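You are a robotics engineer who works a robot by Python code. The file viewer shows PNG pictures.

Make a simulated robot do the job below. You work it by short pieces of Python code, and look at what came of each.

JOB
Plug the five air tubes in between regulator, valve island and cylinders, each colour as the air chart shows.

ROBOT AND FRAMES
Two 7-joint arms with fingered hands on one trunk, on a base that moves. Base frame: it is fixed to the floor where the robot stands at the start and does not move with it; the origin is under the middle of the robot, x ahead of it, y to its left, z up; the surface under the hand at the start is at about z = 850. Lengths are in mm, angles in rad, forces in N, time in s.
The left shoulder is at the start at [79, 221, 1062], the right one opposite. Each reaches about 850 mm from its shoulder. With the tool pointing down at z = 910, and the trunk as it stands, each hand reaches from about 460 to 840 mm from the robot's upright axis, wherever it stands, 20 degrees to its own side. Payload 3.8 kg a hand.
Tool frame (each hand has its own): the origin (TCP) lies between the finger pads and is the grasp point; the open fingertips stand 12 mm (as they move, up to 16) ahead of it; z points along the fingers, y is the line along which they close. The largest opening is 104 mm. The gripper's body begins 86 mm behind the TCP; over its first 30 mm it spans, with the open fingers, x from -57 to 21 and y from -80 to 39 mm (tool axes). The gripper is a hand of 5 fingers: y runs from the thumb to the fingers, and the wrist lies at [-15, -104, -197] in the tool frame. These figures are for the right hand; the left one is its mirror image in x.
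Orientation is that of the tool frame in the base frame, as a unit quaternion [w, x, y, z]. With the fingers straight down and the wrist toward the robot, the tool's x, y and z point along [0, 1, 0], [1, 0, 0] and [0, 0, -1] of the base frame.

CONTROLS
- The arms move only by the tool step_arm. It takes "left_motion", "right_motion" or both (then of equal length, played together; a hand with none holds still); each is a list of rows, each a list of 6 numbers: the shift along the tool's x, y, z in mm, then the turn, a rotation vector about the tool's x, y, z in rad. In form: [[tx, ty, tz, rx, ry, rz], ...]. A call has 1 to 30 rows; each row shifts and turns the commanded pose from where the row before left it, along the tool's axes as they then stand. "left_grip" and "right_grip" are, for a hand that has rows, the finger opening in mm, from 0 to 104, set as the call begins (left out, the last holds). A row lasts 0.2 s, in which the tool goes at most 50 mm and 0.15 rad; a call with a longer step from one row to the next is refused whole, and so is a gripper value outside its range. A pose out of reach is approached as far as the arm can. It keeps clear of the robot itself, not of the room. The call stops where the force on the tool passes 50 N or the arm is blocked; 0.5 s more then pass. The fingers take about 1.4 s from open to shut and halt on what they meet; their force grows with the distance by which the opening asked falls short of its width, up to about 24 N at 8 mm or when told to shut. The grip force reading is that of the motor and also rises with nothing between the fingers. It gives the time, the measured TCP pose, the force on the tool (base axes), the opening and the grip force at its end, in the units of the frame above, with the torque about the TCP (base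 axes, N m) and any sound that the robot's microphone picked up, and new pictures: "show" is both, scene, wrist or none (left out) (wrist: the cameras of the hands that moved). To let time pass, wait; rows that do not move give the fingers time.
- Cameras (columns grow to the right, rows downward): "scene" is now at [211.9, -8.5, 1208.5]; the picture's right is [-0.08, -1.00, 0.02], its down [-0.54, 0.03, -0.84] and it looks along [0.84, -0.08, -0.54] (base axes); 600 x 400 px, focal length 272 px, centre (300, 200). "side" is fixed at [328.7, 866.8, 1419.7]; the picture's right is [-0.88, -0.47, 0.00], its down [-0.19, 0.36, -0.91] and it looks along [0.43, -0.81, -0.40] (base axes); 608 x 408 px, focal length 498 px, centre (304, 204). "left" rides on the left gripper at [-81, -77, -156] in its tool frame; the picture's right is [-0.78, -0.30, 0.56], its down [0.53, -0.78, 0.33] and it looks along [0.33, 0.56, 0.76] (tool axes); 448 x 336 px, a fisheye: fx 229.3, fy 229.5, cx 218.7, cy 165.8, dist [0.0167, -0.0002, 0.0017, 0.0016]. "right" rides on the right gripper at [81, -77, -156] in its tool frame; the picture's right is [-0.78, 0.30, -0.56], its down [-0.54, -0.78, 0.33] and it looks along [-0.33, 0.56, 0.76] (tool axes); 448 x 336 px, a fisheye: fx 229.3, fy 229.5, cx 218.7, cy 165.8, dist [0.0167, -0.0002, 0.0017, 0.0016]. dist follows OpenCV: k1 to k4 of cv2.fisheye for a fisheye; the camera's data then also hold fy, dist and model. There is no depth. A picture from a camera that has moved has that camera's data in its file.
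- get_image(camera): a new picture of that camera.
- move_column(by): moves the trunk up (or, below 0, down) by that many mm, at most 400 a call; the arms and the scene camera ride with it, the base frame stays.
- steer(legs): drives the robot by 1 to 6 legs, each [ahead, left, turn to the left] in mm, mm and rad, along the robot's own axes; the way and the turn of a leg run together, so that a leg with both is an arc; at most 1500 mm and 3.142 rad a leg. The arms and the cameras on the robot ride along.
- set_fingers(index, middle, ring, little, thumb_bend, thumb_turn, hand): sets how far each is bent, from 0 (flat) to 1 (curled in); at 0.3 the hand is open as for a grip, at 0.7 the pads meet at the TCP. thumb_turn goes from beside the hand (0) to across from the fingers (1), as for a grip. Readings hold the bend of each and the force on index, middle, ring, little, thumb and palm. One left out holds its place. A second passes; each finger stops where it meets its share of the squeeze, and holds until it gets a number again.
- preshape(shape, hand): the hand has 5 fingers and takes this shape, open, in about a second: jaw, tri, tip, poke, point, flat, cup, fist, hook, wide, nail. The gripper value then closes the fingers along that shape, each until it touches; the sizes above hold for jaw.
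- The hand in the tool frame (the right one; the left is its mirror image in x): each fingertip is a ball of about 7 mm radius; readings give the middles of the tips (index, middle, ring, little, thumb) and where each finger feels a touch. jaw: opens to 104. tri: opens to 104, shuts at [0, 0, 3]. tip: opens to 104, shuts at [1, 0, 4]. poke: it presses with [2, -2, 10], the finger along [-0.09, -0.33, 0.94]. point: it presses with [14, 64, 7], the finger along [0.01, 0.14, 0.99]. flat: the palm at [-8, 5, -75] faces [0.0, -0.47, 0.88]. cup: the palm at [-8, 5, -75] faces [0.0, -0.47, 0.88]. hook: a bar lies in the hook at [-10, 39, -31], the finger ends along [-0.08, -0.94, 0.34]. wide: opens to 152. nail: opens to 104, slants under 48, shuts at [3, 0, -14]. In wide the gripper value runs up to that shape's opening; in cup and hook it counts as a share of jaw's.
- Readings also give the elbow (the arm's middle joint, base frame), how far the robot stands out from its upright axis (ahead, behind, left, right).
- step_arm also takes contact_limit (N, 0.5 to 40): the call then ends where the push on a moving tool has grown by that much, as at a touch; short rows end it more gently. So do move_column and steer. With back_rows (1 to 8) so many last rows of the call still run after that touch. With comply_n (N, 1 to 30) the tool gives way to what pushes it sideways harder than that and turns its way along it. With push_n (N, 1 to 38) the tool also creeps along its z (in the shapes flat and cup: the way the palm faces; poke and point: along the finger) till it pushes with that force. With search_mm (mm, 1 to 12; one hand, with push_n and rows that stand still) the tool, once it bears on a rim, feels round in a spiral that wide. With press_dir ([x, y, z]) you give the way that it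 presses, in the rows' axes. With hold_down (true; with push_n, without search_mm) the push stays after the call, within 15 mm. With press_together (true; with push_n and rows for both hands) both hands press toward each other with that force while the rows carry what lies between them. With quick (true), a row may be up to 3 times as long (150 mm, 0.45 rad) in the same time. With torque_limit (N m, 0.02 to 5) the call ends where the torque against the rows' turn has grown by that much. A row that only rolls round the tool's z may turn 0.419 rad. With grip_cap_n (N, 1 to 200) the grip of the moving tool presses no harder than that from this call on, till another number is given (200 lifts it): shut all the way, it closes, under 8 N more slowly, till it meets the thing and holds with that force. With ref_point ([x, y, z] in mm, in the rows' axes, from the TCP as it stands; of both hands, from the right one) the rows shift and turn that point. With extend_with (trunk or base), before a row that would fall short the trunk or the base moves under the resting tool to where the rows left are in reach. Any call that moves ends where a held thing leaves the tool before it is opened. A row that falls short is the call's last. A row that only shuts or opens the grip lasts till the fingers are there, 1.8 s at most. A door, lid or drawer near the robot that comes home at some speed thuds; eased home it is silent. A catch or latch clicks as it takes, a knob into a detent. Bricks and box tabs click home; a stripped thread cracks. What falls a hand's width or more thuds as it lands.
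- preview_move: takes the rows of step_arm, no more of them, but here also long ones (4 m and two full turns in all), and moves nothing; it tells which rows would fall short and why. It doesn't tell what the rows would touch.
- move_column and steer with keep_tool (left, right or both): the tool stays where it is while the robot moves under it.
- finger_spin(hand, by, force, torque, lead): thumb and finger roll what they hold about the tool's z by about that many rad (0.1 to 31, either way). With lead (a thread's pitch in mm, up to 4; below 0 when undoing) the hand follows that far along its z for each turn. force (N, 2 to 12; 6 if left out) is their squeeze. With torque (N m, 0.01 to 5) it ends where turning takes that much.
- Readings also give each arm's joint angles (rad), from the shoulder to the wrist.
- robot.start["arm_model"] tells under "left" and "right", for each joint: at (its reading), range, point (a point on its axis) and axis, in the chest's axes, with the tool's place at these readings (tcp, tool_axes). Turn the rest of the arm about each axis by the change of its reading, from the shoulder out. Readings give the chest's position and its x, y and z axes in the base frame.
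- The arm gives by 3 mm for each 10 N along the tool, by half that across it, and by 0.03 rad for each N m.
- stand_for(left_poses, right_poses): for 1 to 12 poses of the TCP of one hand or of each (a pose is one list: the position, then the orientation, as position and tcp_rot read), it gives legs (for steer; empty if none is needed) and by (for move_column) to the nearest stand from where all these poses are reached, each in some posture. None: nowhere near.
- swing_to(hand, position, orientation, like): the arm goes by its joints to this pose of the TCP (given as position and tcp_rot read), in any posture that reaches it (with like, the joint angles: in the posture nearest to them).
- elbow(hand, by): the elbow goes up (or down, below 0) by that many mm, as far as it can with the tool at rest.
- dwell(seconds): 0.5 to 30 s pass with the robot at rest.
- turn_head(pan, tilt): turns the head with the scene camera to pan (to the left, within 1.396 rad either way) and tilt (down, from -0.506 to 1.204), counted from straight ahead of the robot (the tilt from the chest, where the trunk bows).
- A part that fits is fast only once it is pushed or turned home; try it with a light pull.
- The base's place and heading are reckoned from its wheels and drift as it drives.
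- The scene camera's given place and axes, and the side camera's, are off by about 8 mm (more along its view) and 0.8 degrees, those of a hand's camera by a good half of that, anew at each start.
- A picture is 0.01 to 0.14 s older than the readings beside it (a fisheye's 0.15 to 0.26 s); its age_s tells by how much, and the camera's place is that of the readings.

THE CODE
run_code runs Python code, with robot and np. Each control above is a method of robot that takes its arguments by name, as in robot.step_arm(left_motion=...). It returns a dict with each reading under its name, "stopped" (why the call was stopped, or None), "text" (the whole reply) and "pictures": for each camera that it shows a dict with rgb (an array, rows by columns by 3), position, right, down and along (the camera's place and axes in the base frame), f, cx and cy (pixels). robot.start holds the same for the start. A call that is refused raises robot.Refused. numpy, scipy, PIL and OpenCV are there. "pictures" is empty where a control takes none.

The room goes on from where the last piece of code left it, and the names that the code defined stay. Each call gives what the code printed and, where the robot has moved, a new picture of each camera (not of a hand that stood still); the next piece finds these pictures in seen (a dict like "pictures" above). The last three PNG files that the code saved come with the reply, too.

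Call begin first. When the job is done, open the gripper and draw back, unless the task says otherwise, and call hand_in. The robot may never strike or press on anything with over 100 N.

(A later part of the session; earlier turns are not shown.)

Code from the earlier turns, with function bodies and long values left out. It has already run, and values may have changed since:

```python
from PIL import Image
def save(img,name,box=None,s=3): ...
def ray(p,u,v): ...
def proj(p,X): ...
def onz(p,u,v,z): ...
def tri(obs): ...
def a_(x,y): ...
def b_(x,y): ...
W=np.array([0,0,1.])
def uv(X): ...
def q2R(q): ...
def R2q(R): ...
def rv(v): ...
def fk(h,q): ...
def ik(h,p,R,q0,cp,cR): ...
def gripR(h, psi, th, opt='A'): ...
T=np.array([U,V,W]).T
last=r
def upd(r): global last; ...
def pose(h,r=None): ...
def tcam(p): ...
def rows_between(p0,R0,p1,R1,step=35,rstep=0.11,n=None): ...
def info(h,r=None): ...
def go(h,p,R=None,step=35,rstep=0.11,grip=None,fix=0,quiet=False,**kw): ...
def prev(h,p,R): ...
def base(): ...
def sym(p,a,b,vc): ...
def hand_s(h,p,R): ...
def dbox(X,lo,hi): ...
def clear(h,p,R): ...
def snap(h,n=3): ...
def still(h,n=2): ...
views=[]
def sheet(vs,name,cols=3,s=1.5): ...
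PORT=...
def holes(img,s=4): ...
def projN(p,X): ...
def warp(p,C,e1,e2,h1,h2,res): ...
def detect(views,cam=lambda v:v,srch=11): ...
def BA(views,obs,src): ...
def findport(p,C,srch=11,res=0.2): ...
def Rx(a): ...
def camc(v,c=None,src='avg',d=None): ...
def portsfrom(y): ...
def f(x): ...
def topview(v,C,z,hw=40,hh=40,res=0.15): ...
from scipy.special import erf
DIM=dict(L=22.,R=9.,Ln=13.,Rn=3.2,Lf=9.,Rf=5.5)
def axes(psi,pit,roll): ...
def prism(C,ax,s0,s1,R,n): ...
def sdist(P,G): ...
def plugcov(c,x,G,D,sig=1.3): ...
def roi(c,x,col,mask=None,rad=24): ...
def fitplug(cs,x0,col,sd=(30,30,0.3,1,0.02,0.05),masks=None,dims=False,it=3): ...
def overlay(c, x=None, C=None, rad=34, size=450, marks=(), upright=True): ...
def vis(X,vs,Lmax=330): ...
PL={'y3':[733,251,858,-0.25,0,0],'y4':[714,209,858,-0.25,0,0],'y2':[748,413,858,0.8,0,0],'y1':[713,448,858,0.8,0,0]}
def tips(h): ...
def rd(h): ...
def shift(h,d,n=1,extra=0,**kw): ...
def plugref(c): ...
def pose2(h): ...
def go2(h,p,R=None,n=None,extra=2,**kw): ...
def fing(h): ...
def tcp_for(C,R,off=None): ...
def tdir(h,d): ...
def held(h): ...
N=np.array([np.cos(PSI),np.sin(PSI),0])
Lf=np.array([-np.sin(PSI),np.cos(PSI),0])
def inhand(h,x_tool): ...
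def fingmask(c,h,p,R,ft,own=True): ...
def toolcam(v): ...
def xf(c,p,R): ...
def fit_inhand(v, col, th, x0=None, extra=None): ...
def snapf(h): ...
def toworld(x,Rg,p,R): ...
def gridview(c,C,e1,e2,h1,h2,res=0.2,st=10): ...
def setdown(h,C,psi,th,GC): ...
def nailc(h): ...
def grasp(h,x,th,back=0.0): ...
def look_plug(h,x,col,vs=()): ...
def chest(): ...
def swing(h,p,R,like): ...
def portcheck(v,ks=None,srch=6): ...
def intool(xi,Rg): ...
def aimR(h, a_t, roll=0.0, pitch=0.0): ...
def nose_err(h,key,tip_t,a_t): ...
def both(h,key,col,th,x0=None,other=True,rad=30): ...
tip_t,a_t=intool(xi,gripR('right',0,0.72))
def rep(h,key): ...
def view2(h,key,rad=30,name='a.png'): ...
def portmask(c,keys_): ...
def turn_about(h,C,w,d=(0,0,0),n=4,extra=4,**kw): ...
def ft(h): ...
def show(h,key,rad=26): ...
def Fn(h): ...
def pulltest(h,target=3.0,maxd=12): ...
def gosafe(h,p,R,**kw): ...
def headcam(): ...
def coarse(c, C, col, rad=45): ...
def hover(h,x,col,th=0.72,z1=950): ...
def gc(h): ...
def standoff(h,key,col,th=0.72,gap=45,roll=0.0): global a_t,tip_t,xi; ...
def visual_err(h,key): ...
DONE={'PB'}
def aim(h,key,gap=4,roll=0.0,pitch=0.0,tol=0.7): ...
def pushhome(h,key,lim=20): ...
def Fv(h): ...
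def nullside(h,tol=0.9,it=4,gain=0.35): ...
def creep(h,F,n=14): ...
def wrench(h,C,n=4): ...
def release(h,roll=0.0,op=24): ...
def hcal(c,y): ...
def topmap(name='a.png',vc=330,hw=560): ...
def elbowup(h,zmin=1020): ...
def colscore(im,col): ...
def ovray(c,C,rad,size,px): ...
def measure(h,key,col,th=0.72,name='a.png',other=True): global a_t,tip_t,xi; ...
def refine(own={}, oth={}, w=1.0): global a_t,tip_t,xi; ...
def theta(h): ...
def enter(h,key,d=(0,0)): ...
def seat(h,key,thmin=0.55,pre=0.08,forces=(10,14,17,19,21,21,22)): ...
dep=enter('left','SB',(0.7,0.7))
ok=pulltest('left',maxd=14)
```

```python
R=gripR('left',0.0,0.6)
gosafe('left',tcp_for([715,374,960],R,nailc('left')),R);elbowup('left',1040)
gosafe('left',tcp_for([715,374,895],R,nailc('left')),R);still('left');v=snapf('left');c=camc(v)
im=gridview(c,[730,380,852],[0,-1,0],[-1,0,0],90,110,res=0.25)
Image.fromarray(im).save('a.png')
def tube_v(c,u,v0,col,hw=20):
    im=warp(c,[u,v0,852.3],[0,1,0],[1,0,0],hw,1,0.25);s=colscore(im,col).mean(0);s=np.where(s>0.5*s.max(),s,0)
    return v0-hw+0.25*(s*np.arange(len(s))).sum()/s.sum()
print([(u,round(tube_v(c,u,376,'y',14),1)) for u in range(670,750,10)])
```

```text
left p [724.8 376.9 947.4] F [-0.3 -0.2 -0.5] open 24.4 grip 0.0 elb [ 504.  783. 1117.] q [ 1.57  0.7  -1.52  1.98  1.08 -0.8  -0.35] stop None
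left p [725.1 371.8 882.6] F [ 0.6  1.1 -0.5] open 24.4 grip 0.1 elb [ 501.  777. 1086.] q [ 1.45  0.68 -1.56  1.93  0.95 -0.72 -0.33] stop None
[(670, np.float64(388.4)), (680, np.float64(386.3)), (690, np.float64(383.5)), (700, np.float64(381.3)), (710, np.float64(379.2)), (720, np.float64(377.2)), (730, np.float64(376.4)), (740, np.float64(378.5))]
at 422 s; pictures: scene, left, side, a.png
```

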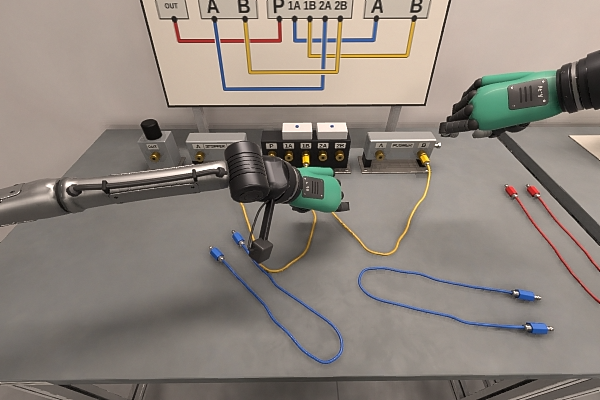

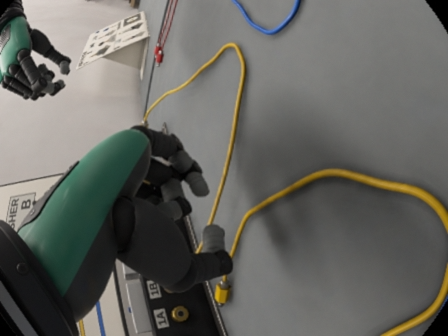

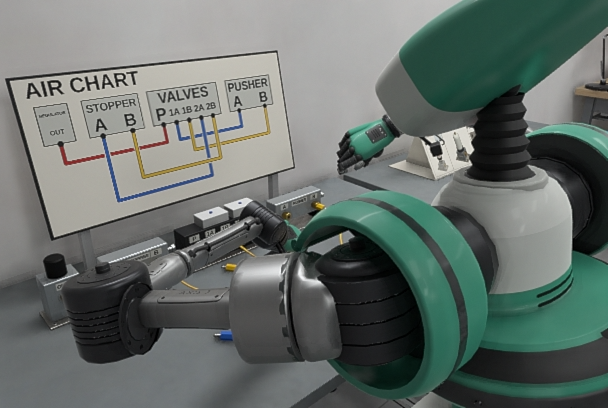

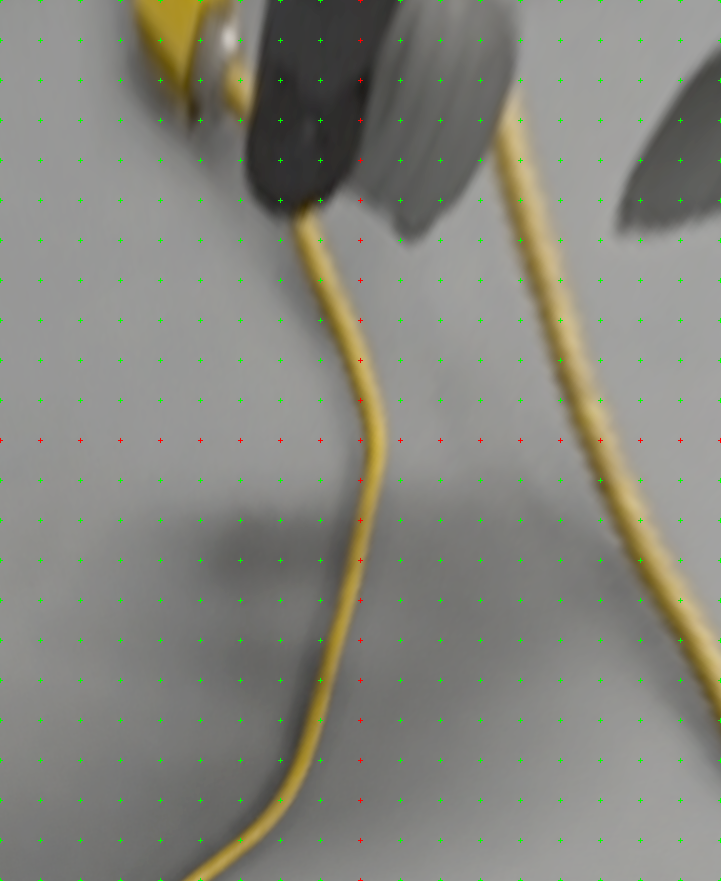

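```python
h='left';R=gripR(h,-0.22,0.6)
go2(h,tcp_for([705,380,866],R,nailc(h)),R)
r=shift(h,[0,0,-14],n=14,contact_limit=2.5);fing(h);print(tips(h))
r=upd(robot.step_arm(left_motion=[[0]*6]*10,left_grip=0,grip_cap_n=5,push_n=3,press_dir=tdir(h,[0,0,-1])));fing(h)
shift(h,[0,0,10],n=2,extra=2);fing(h)
v=snapf(h);a=overlay(camc(v),None,C=tips(h).mean(0),rad=45,size=500)
r=shift(h,[-30,12,3],n=5,extra=2);fing(h)
v=snapf(h);sheet([a,overlay(camc(v),None,C=tips(h).mean(0),rad=45,size=500)],'a.png',2,1)
```

```text
left open 23.7 grip 0.2 ff [1.3, 0.0, 0.0, 0.1, 0.5, 0.0] tips [-2.3, 18.8, -15.2] [-1.9, -20.1, -14.8] touch [[-7.0, 15.6, -5.7], None, None, None, [-8.0, -15.2, -8.2]] F [0.4 0.8 1.5] []
[[699.78 358.7  859.43]
 [708.72 396.57 859.21]]
left open 0.2 grip 5.2 ff [3.3, 0.0, 0.1, 0.1, 0.1, 0.0] tips [-5.5, 3.2, -12.9] [-3.1, -8.6, -14.1] touch [[-9.1, 7.2, -6.5], None, None, None, None] F [ 0.4 -0.2  3.8] []
left open 0.2 grip 2.9 ff [0.0, 0.1, 0.1, 0.0, 0.0, 0.0] tips [-5.0, 3.1, -12.4] [-1.7, -8.7, -15.0] touch None F [ 0.2  0.3 -0.5] []
left open 0.2 grip 2.7 ff [0.0, 0.0, 0.1, 0.0, 0.0, 0.0] tips [-5.0, 3.1, -12.4] [-1.7, -8.7, -15.0] touch None F [ 1.  -0.1 -0.1] []
at 431 s; pictures: scene, left, side, a.png
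```

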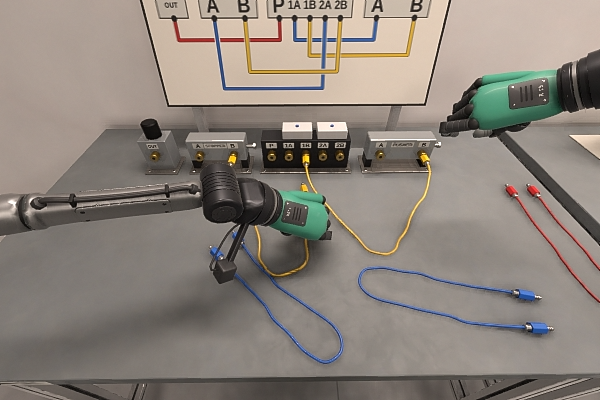

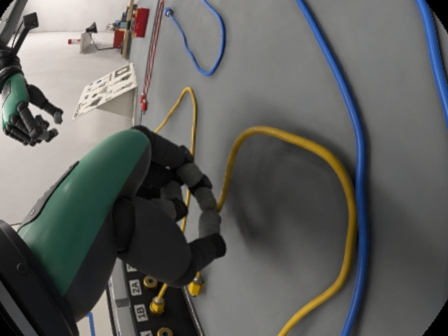

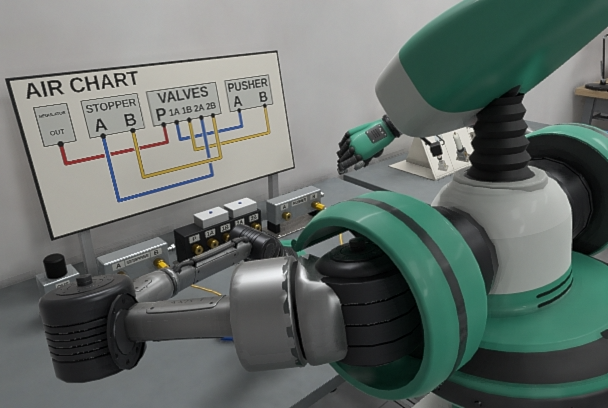

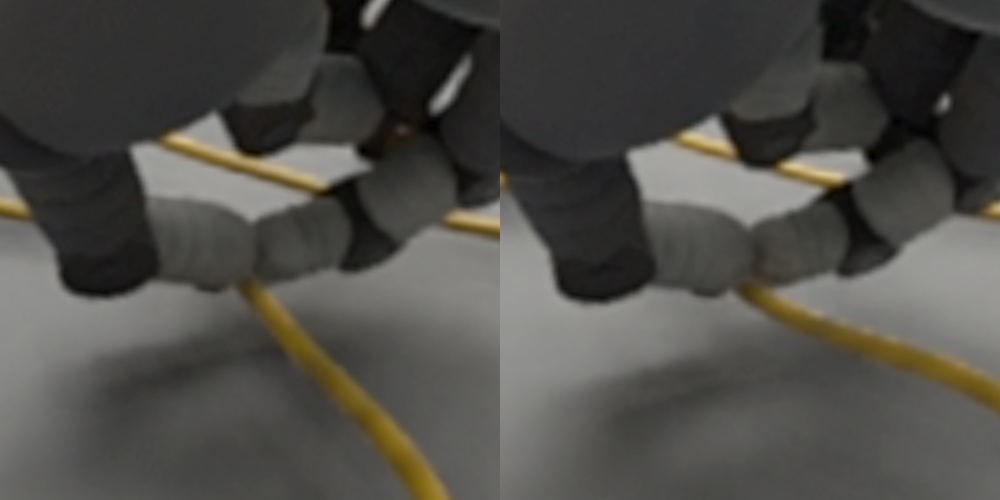

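```python
r=shift(h,[-55,45,4],n=10,extra=2);fing(h);info(h)
r=shift(h,[0,0,-10],n=3)
upd(robot.step_arm(left_motion=[[0]*6]*7,left_grip=27))
shift(h,[0,0,60],n=4)
gosafe('left',[720,740,1030],gripR('left',0,0.7))
hc=topmap()
```

```text
left open 0.2 grip 2.7 ff [0.0, 0.1, 0.1, 0.0, 0.0, 0.0] tips [-5.0, 3.1, -12.4] [-1.7, -8.7, -15.0] touch None F [-0.2  0.6  0.2] []
left p [629.9 432.6 866.9] F [-0.2  0.6  0.2] open 0.2 grip 2.7 elb [ 429.  855. 1099.] q [ 1.43  1.03 -1.65  2.26  1.09 -0.57 -0.64] stop None
left p [ 721.1  739.8 1029.9] F [-1.  -0.9 -1.2] open 26.6 grip 0.0 elb [ 285.  912. 1152.] q [ 1.58  1.59 -1.33  1.88  2.17 -0.92 -1.68] stop None
at 441 s; pictures: scene, left, side, a.png
```

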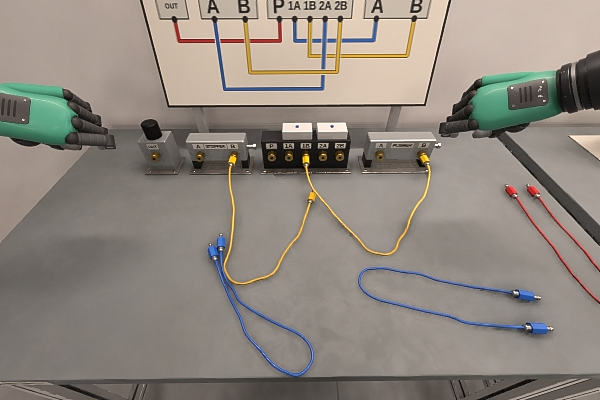

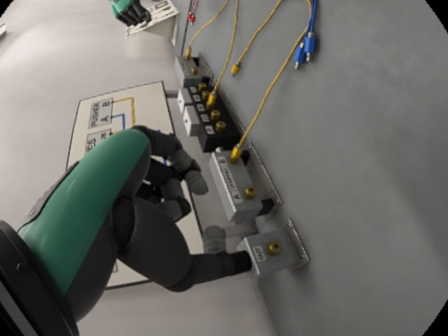

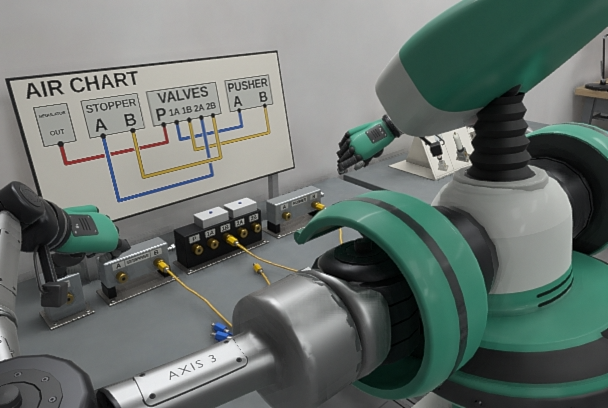

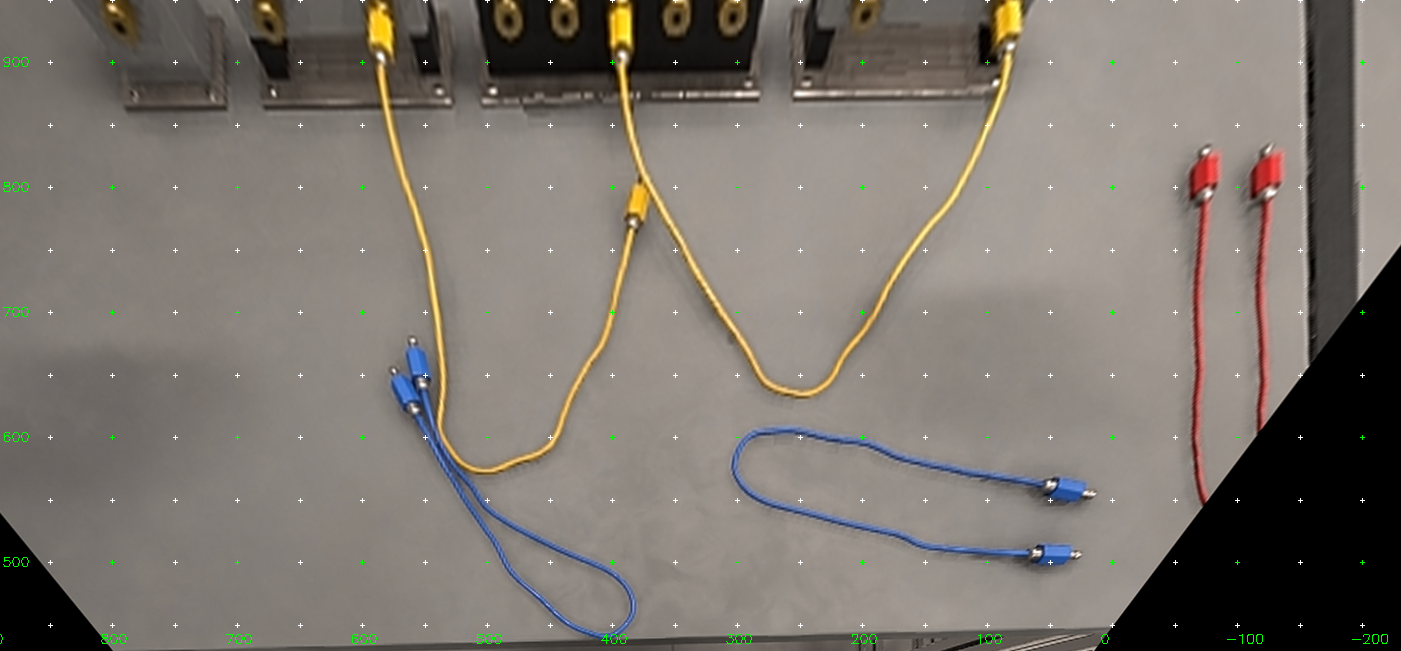

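```python
h='left';R=gripR(h,-0.25,0.6)
gosafe(h,tcp_for([742,392,960],R,nailc(h)),R)
gosafe(h,tcp_for([742,392,900],R,nailc(h)),R);still(h);v=snapf(h);c=camc(v)
vs=[(u,round(tube_v(c,u,392,'y',14),1)) for u in range(720,761,10)];print(vs)
Image.fromarray(gridview(c,[750,390,852],[0,-1,0],[-1,0,0],70,70,res=0.25)).save('a.png')
```

```text
left p [751.2 390.6 949.1] F [-0.5  0.5  0. ] open 26.6 grip 0.0 elb [ 500.  787. 1140.] q [ 1.66  0.72 -1.6   1.8   1.64 -0.68 -1.  ] stop None
left p [752.8 389.6 889.7] F [-0.3 -0.4  0.5] open 26.6 grip 0.0 elb [ 499.  787. 1109.] q [ 1.56  0.7  -1.63  1.75  1.57 -0.6  -1.05] stop None
[(720, np.float64(397.7)), (730, np.float64(394.3)), (740, np.float64(390.3)), (750, np.float64(387.0)), (760, np.float64(383.9))]
at 445 s; pictures: scene, left, side, a.png
```

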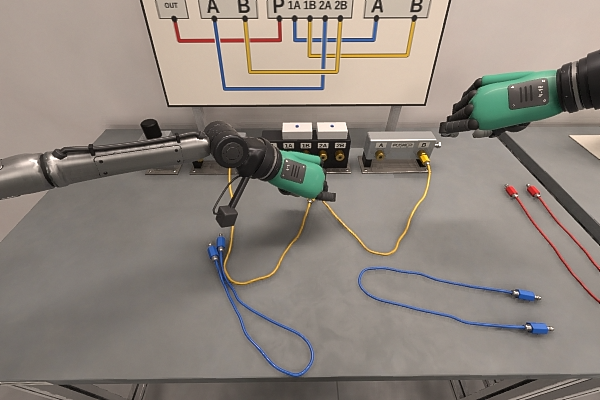

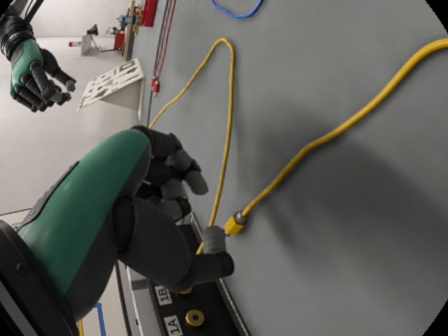

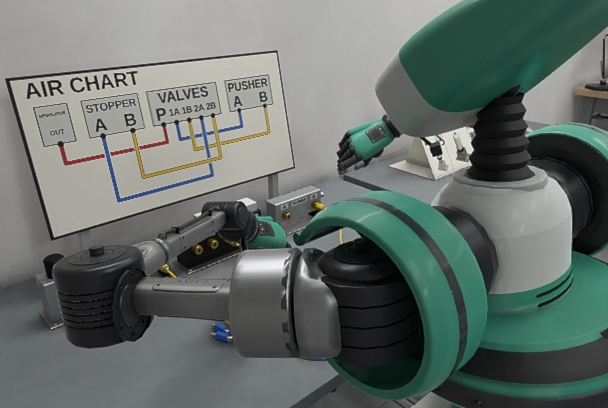

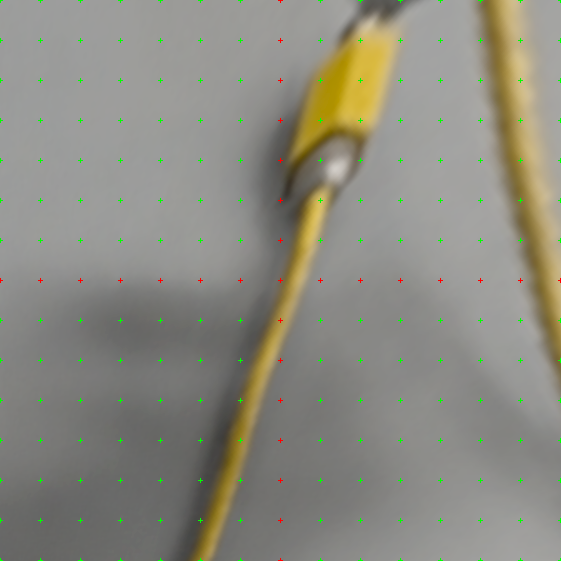

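```python
R=gripR(h,-0.33,0.6)
go2(h,tcp_for([741,391,866],R,nailc(h)),R)
r=shift(h,[0,0,-14],n=14,contact_limit=2.5);fing(h);print(tips(h))
r=upd(robot.step_arm(left_motion=[[0]*6]*10,left_grip=0,grip_cap_n=12,push_n=3,press_dir=tdir(h,[0,0,-1])));fing(h)
shift(h,[0,0,6],n=2,extra=1)
r=shift(h,[-18,42,0],n=8,extra=2);fing(h)
v=snapf(h);a=overlay(camc(v),None,C=tips(h).mean(0),rad=60,size=500)
shift(h,[0,0,-3],n=1)
upd(robot.step_arm(left_motion=[[0]*6]*7,left_grip=27))
shift(h,[0,0,60],n=4)
gosafe('left',[720,740,1030],gripR('left',0,0.7))
hc=topmap()
```

```text
left open 26.7 grip 0.1 ff [1.3, 0.0, 0.0, 0.0, 0.0, 0.0] tips [-2.2, 20.7, -14.9] [-2.0, -20.9, -15.0] touch [[-5.5, 17.1, -6.1], None, None, None, None] F [-0.6 -0.2  0.4] []
[[733.2  370.84 858.66]
 [746.62 410.22 859.01]]
left open 0.0 grip 12.1 ff [0.8, 0.1, 0.0, 0.0, 0.7, 0.0] tips [-5.7, 3.2, -13.0] [-3.0, -8.5, -14.6] touch [[-8.0, 3.1, -7.0], None, None, None, [-8.2, -3.9, -6.8]] F [ 0.6 -0.3  2. ] []
left open 0.0 grip 5.7 ff [0.0, 0.1, 0.0, 0.0, 0.0, 0.0] tips [-5.7, 3.2, -13.0] [-3.0, -8.5, -14.6] touch None F [ 0.4 -0.2  0.1] []
left p [ 720.3  741.5 1027.5] F [ 0.1  0.  -0.7] open 27.4 grip 0.0 elb [ 288.  910. 1152.] q [ 1.53  1.59 -1.28  1.88  2.18 -0.93 -1.7 ] stop None
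at 461 s; pictures: scene, left, side, a.png
```

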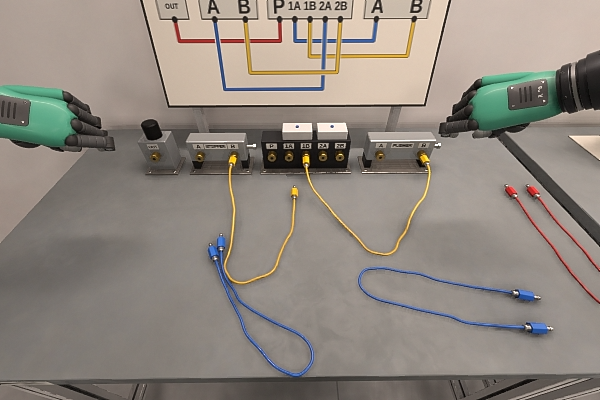

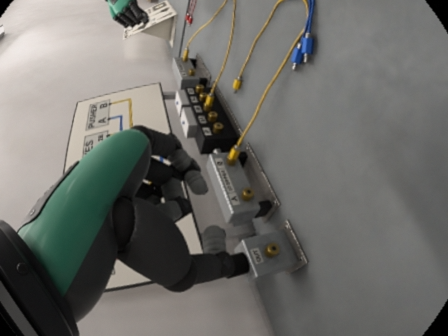

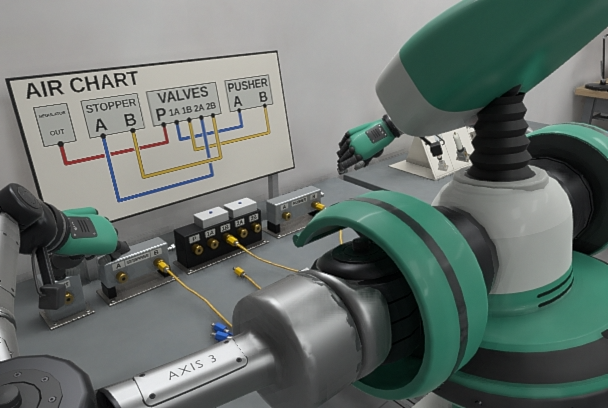

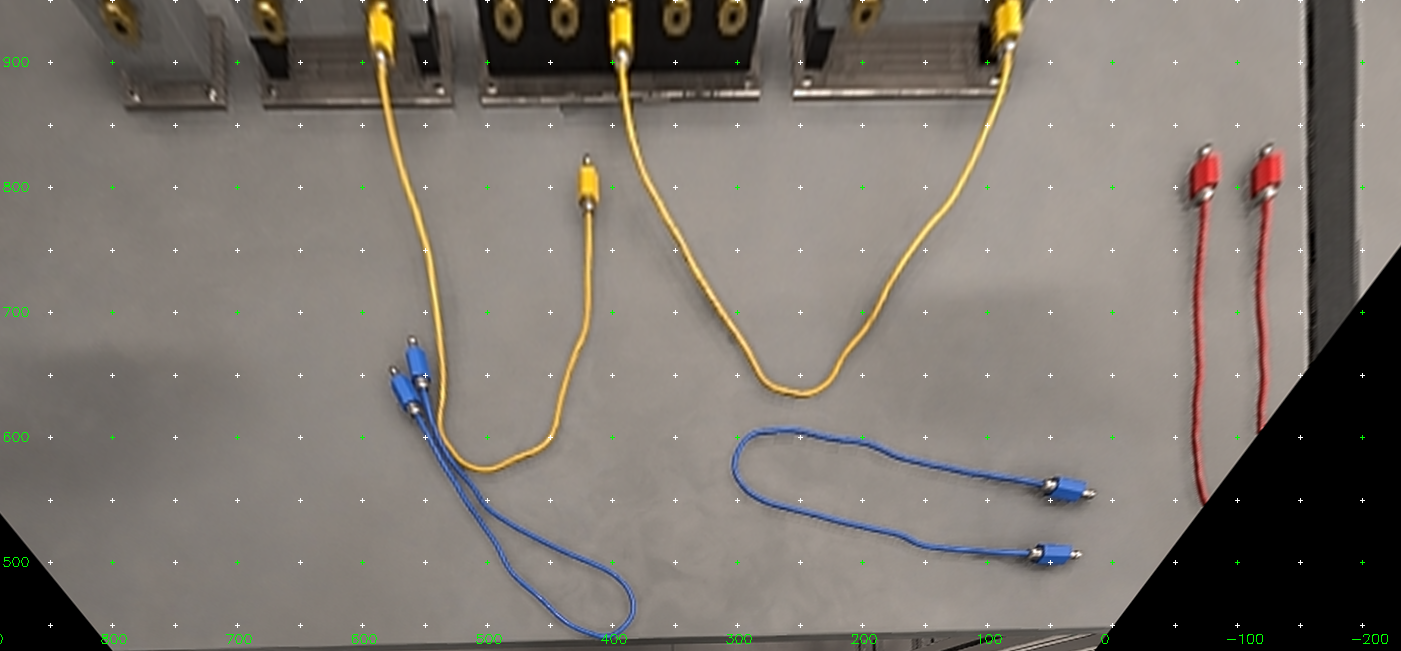

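```python
x=hover('left',np.array([802,420,857.3,0.02,0,0]),'y',0.72)
```

```text
left p [812.7 418.  940.8] F [-0.9 -0.2  0. ] open 27.4 grip 0.0 elb [ 499.  784. 1120.] q [ 1.56  0.7  -1.54  1.74  1.18 -0.63 -0.62] stop None
port offsets (v,z) {'P': array([ 0.8, -0.2]), 'A1': array([ 0.6, -0.2]), 'A2': array([ 0.4, -0.2]), 'B2': array([ 0.4, -0.2]), 'PA': array([ 1. , -0.2])}
far [795.44 422.09 857.3   -0.     0.03  -0.17] 0.122
left p [809.8 420.6 878.4] F [ 0.2 -0.8  0. ] open 27.4 grip 0.1 elb [ 498.  789. 1092.] q [ 1.48  0.71 -1.61  1.71  1.09 -0.5  -0.62] stop None
plug [795.37 421.24 857.31   0.04   0.04  -0.08] 0.163
at 466 s; pictures: scene, left, side, a.png
```

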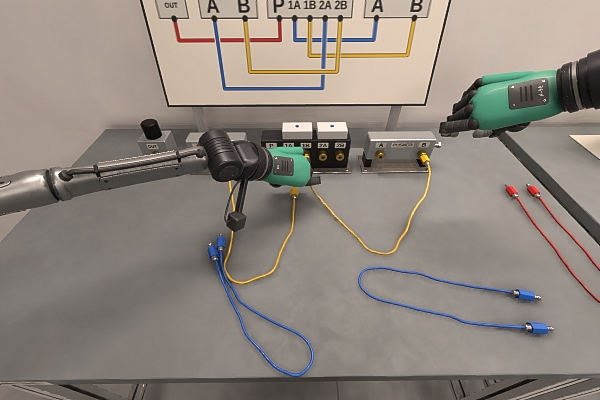

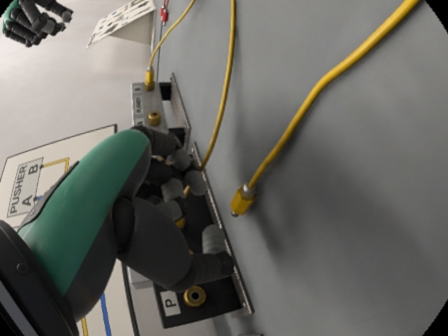

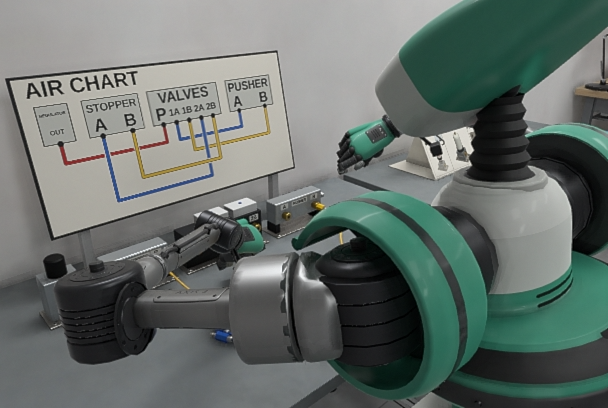

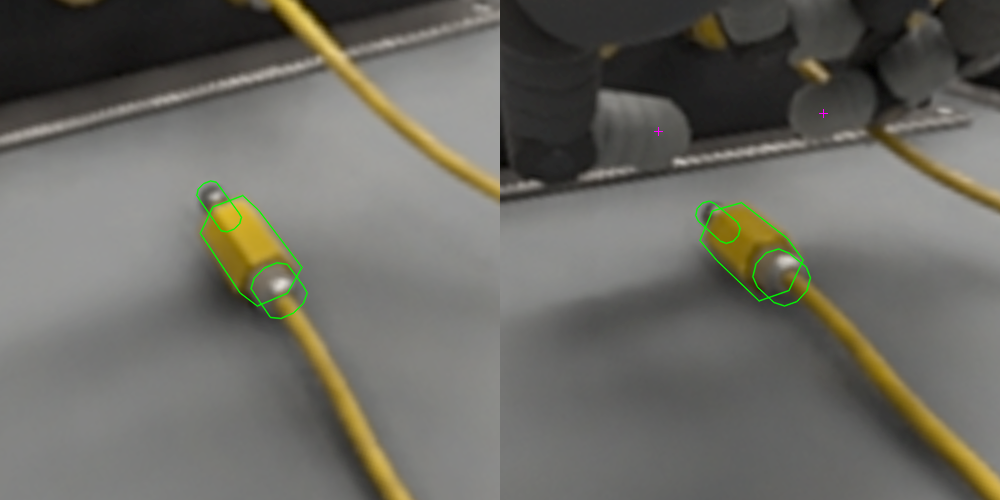

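```python
def plugcov(c,x,G,D,sig=1.3):
    C=x[:3];ax=axes(*x[3:6]);h=D['L']/2;dil=D.get('dil',0)
    cov=lambda P,d:0.5+0.5*erf((sdist(projN(c,P),G)+d)/sig)
    b=cov(prism(C,ax,-h,h,D['R'],6),dil)
    s=(c['position']-C)@ax[0]
    if s<-h: b=b*(1-cov(prism(C,ax,-h-D['Lf'],-h,D['Rf'],10),-dil))
    if s>h: b=b*(1-cov(prism(C,ax,h,h+D['Ln'],D['Rn'],10),-dil))
    return b
v=snapf('left');c=camc(v)
for dil in [0,0.3,0.6,0.9,1.2]:
    DIM['dil']=dil;print(dil,*fitplug([c],[x[0],x[1],857.3,x[3],0,0],'y',sd=(30,30,0.02,1,0.005,0.05)),*fitplug([camc(views[3])],PL['y4'],'y',sd=(30,30,0.02,1,0.005,0.05)))
DIM['dil']=0.6
x,c=look_plug('left',x,'y')
ok=grasp('left',x,0.72,back=2.0);print(ok)
if ok:
    h='left';p,R=pose(h)
    go(h,p+[-25,10,15],R,step=10);go(h,p+[-45,0,60],R,step=12);fing(h)
    R=gripR(h,-0.3,0.65)
    gosafe(h,tcp_for([760,275,915],R,gc(h)),R,step=14,rstep=0.05);fing(h)
    hc=topmap()
```

```text
0 [795.65 420.4  857.3    0.04   0.04  -0.02] 0.1412102032071907 [713.12 208.61 858.24  -0.26   0.01  -0.14] 0.1122896401891611
0.3 [795.53 420.43 857.3    0.02   0.01  -0.09] 0.11932032563387804 [713.09 208.59 858.24  -0.25   0.01  -0.04] 0.09233091151995577
0.6 [795.44 420.44 857.3   -0.01   0.    -0.15] 0.128686109539644 [713.1  208.58 858.24  -0.25   0.01   0.06] 0.09589045994075336
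0.9 [795.33 420.41 857.3   -0.01  -0.    -0.17] 0.1471769104652031 [713.13 208.54 858.24  -0.26   0.01   0.16] 0.11886438790100859
1.2 [795.2  420.36 857.3   -0.04  -0.    -0.14] 0.1700595725276455 [713.16 208.55 858.24  -0.25   0.01   0.2 ] 0.14534091268478821
plug [795.72 420.49 857.3   -0.01   0.    -0.14] 0.118
err [-0.02 -1.91  1.22]
left open 27.4 grip 0.0 ff [1.6, 0.0, 0.0, 0.0, 0.3, 0.0] tips [-2.3, 20.8, -13.5] [-2.0, -21.0, -15.1] touch [[-5.6, 17.1, -6.6], None, None, None, [-7.7, -16.9, -7.9]] F [-1.1  0.8  1.4] []
[859.   860.47] stopped in row 11 (left hand): the force on the tool changed by as much as was asked; the commanded pose now lies on the row's line, as far along as the tool got
left open 10.3 grip 5.3 ff [8.5, 0.1, 0.0, 0.0, 6.1, 0.0] tips [-4.4, 11.6, -13.2] [-1.8, -13.3, -14.7] touch [[-3.7, 7.9, -10.6], None, None, None, [-3.4, -7.8, -11.0]] F [-0.5  0.7  2.5] []
left open 9.3 grip 3.1 ff [4.0, 0.0, 0.1, 0.1, 4.1, 0.0] tips [-2.6, 12.1, -13.7] [-1.8, -15.3, -15.6] touch [[-4.3, 6.9, -11.9], None, None, None, [-2.3, -8.9, -10.7]] F [-0.2 -0.9 -0.3] []
left open 8.4 grip 11.0 ff [10.3, 0.0, 0.0, 0.0, 10.0, 0.0] tips [-4.4, 11.1, -13.3] [-1.9, -12.9, -14.9] touch [[-2.9, 6.2, -11.1], None, None, None, [-2.4, -8.4, -11.3]] F [ 0.5 -0.2  0.1] []
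True
left p [780.1 429.9 872.3] F [ 0.1 -0.7 -0.1] open 8.4 grip 10.2 elb [ 481.  805. 1091.] q [ 1.44  0.78 -1.59  1.83  0.99 -0.52 -0.55] stop None
left p [762.5 419.3 918.8] F [-0.2  0.5  0.2] open 8.4 grip 11.4 elb [ 483.  809. 1100.] q [ 1.49  0.8  -1.54  1.94  1.   -0.64 -0.48] stop None
left open 8.4 grip 11.4 ff [10.2, 0.0, 0.0, 0.0, 9.9, 0.0] tips [-4.4, 11.1, -13.3] [-1.9, -12.9, -14.9] touch [[-2.7, 5.7, -10.9], None, None, None, [-1.2, -9.8, -11.4]] F [-0.2  0.5  0.2] []
left p [767.2 270.7 907.5] F [-0.3  0.7 -0.7] open 8.4 grip 11.1 elb [ 540.  694. 1096.] q [ 1.52  0.35 -1.54  1.52  1.43 -0.64 -0.95] stop None
left open 8.4 grip 11.1 ff [10.2, 0.0, 0.0, 0.0, 9.9, 0.0] tips [-4.4, 11.1, -13.3] [-1.9, -12.9, -14.9] touch [[-3.5, 6.7, -10.8], None, None, None, [-2.4, -8.9, -11.2]] F [-0.3  0.7 -0.7] []
at 483 s; pictures: scene, left, side, a.png
```

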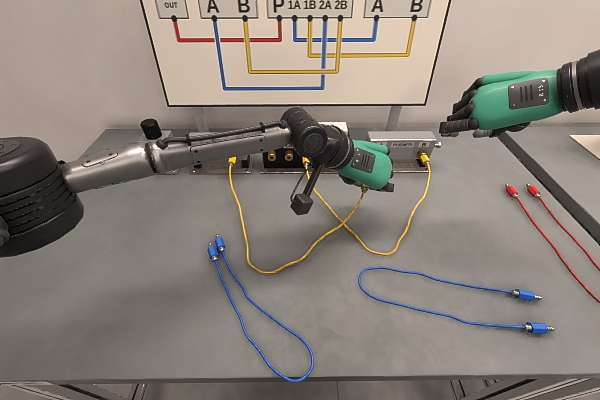

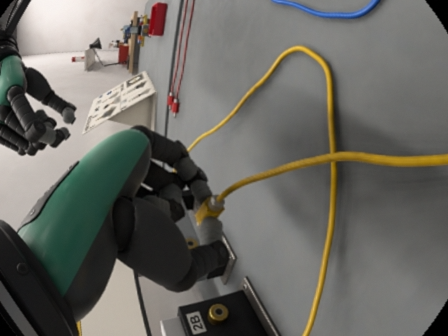

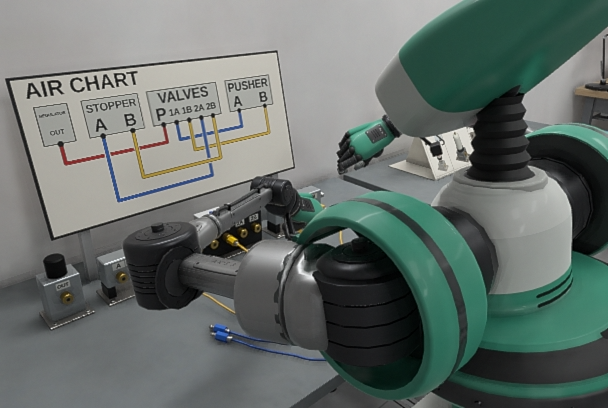

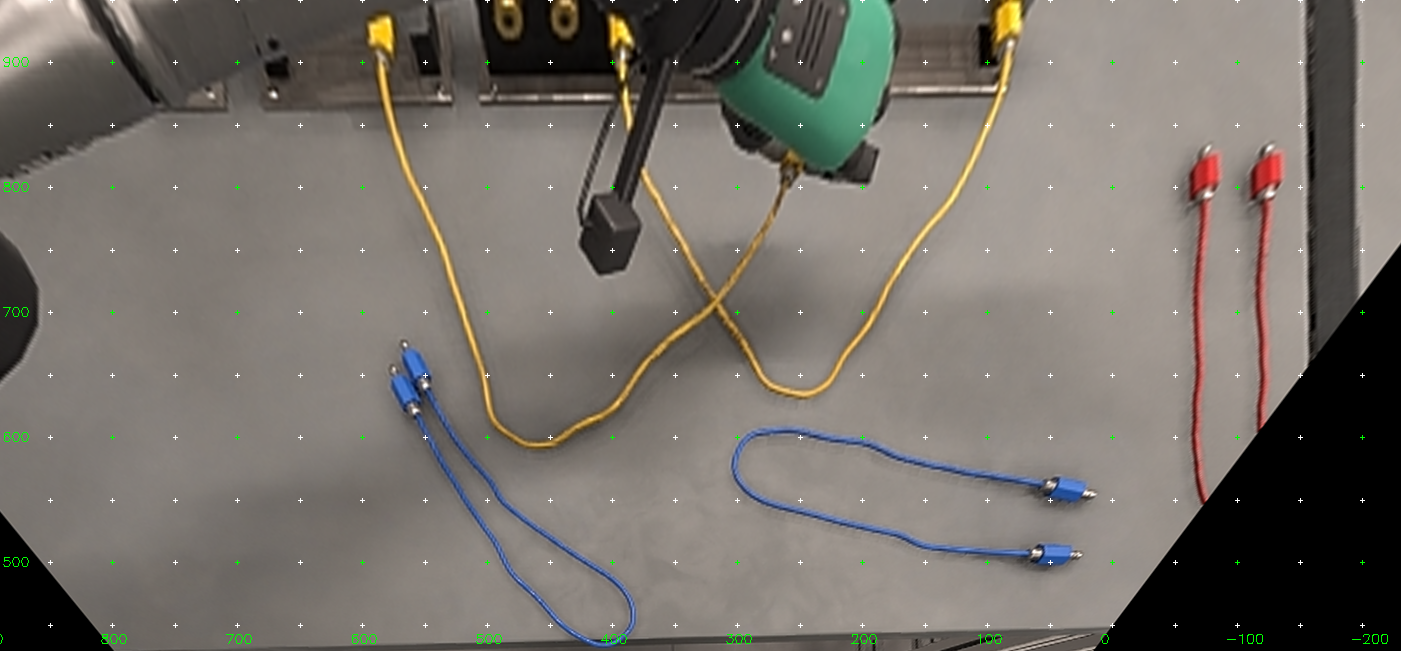

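```python
DIM['dil']=0.4
def setdown(h,C,psi,th):
    R=gripR(h,psi,th)
    go(h,tcp_for([C[0],C[1],870],R,gc(h)),R,step=12,rstep=0.06,quiet=True)
    r=shift(h,[0,0,-18],n=15,contact_limit=2.0);fing(h);print(r['stopped'])
    upd(robot.step_arm(**{h+'_motion':[[0]*6]*7,h+'_grip':27}))
    shift(h,[0,0,50],n=5)
setdown('left',[758,262],-0.4,0.6)
h='left';R=gripR(h,0.45,0.6)
gosafe(h,tcp_for([700,400,960],gripR(h,0,0.6),nailc(h)),gripR(h,0,0.6))
gosafe(h,tcp_for([620,560,950],R,nailc(h)),R);elbowup(h,1040);still(h);v1=snap(h);c=camc(v1)
Image.fromarray(gridview(c,[620,550,854],[0,-1,0],[-1,0,0],70,80,res=0.25)).save('a.png')
```

```text
left open 8.6 grip 13.9 ff [13.7, 0.0, 0.0, 0.0, 14.3, 0.0] tips [-4.4, 11.1, -13.3] [-3.5, -14.3, -15.0] touch [[-3.6, 6.3, -10.6], None, None, None, [-1.3, -9.2, -10.8]] F [0.4 0.3 2. ] []
stopped in row 12 (left hand): the force on the tool changed by as much as was asked; the commanded pose now lies on the row's line, as far along as the tool got
left p [712.4 398.  950.1] F [ 0.5 -1.5 -0.1] open 27.9 grip 0.1 elb [ 487.  807. 1119.] q [ 1.59  0.8  -1.52  2.06  1.12 -0.78 -0.37] stop None
NOT IN REACH left hand would fall short: row 5 (row 5: joint 4 at its end (1 is at the shoulder); short by 26.0 mm and 0.07 rad; the last pose is in reach with the trunk moved by 50.0 mm; with extend_with the robot looks for a place from which the rows are in reach)
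left fingertips at the last pose, as now bent 
Traceback (most recent call last):
  File "code71", line 12, in <module>
    gosafe(h,tcp_for([620,560,950],R,nailc(h)),R);elbowup(h,1040);still(h);v1=snap(h);c=camc(v1)
    ~~~~~~^^^^^^^^^^^^^^^^^^^^^^^^^^^^^^^^^^^^^^^
  File "code46", line 4, in gosafe
    if not t.startswith('every'): print('NOT IN REACH',t[:300]);raise RuntimeError('reach')
                                                                ^^^^^^^^^^^^^^^^^^^^^^^^^^^
RuntimeError: reach
at 492 s; pictures: scene, left, side
```

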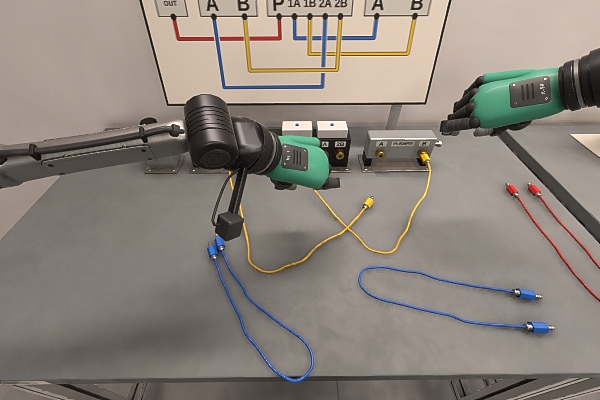

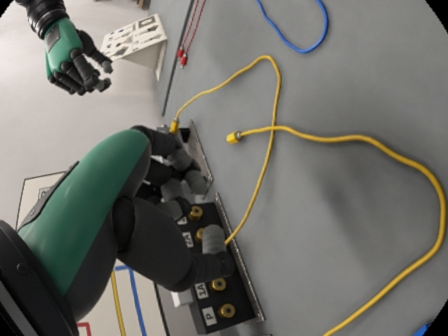

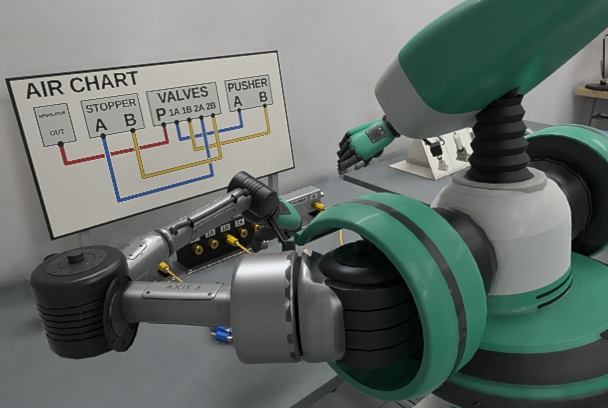

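```python
R=gripR(h,0.25,0.35)
gosafe(h,tcp_for([640,545,915],R,nailc(h)),R)
gosafe(h,tcp_for([610,552,900],R,nailc(h)),R);still(h);v1=snap(h);c=camc(v1)
Image.fromarray(gridview(c,[620,550,854],[0,-1,0],[-1,0,0],70,80,res=0.2)).save('a.png')
```

```text
left p [644.9 549.  905. ] F [ 0.4 -0.1  0.3] open 27.9 grip 0.1 elb [ 364.  896. 1125.] q [ 1.49  1.31 -1.52  2.29  1.33 -0.76 -0.42] stop None
left p [618.2 553.4 887.1] F [ 1.2 -0.5  0.3] open 27.9 grip 0.0 elb [ 344.  900. 1130.] q [ 1.44  1.38 -1.55  2.38  1.23 -0.72 -0.36] stop None
at 495 s; pictures: scene, left, side, a.png
```

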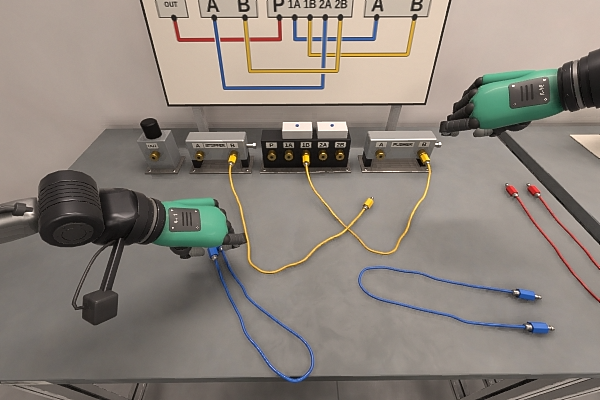

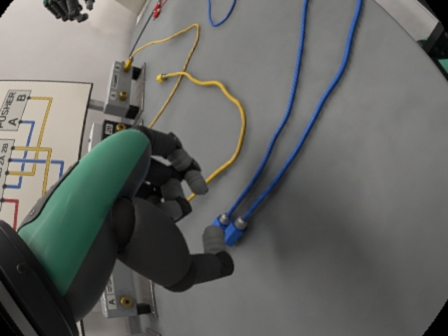

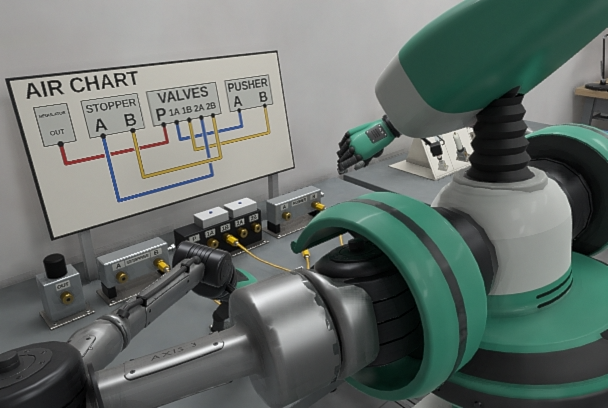

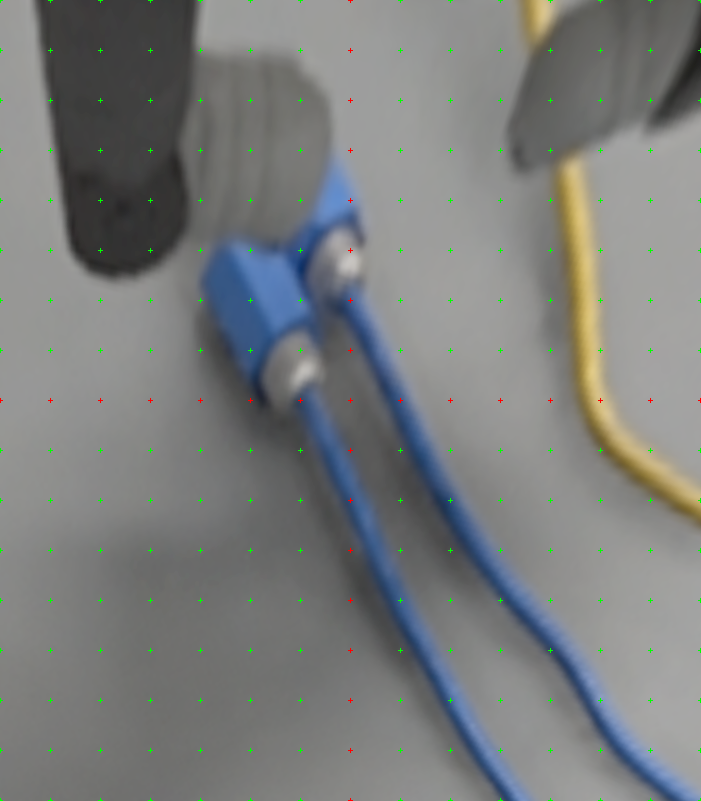

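```python
upd(robot.step_arm(left_motion=[[0]*6]*6,left_grip=11));fing(h)
R=gripR(h,0.4,0.4);C=np.array([595,549,0])+2.5*np.array([-np.sin(0.43),np.cos(0.43),0])
t=np.array(last['left_fingertips']);off=(t[0]+t[4])/2
gosafe(h,tcp_for(C+[0,0,872],R,off),R)
go2(h,tcp_for(C+[0,0,867],R,off),R);print(tips(h).mean(0)-C)
v=snapf(h);a=overlay(camc(v),None,C=C+[0,0,856],rad=45,size=500)
r=shift(h,[0,0,-14],n=14,contact_limit=2.0);fing(h);print(tips(h))
v=snapf(h);b=overlay(camc(v),None,C=C+[0,0,856],rad=45,size=500)
sheet([a,b],'a.png',2,1)
```

```text
left open 10.4 grip 0.2 ff [0.0, 0.1, 0.0, 0.0, 0.0, 0.1] tips [-2.9, 12.9, -14.3] [-3.4, -12.9, -15.2] touch None F [-0.   0.6  1.3] []
left p [600.  554.1 859.2] F [-0.8 -0.3  0.5] open 10.5 grip 0.1 elb [ 338.  902. 1120.] q [ 1.33  1.4  -1.59  2.48  0.78 -0.74  0.04] stop None
[  0.87   1.34 867.92]
left open 10.6 grip 0.1 ff [0.6, 0.0, 0.0, 0.0, 0.0, 0.1] tips [-3.2, 12.6, -13.0] [-3.4, -12.9, -15.2] touch [[-6.9, 7.3, -6.5], None, None, None, None] F [0.7 0.5 1.3] []
[[599.18 539.2  856.5 ]
 [588.32 562.29 858.42]]
at 501 s; pictures: scene, left, side, a.png
```

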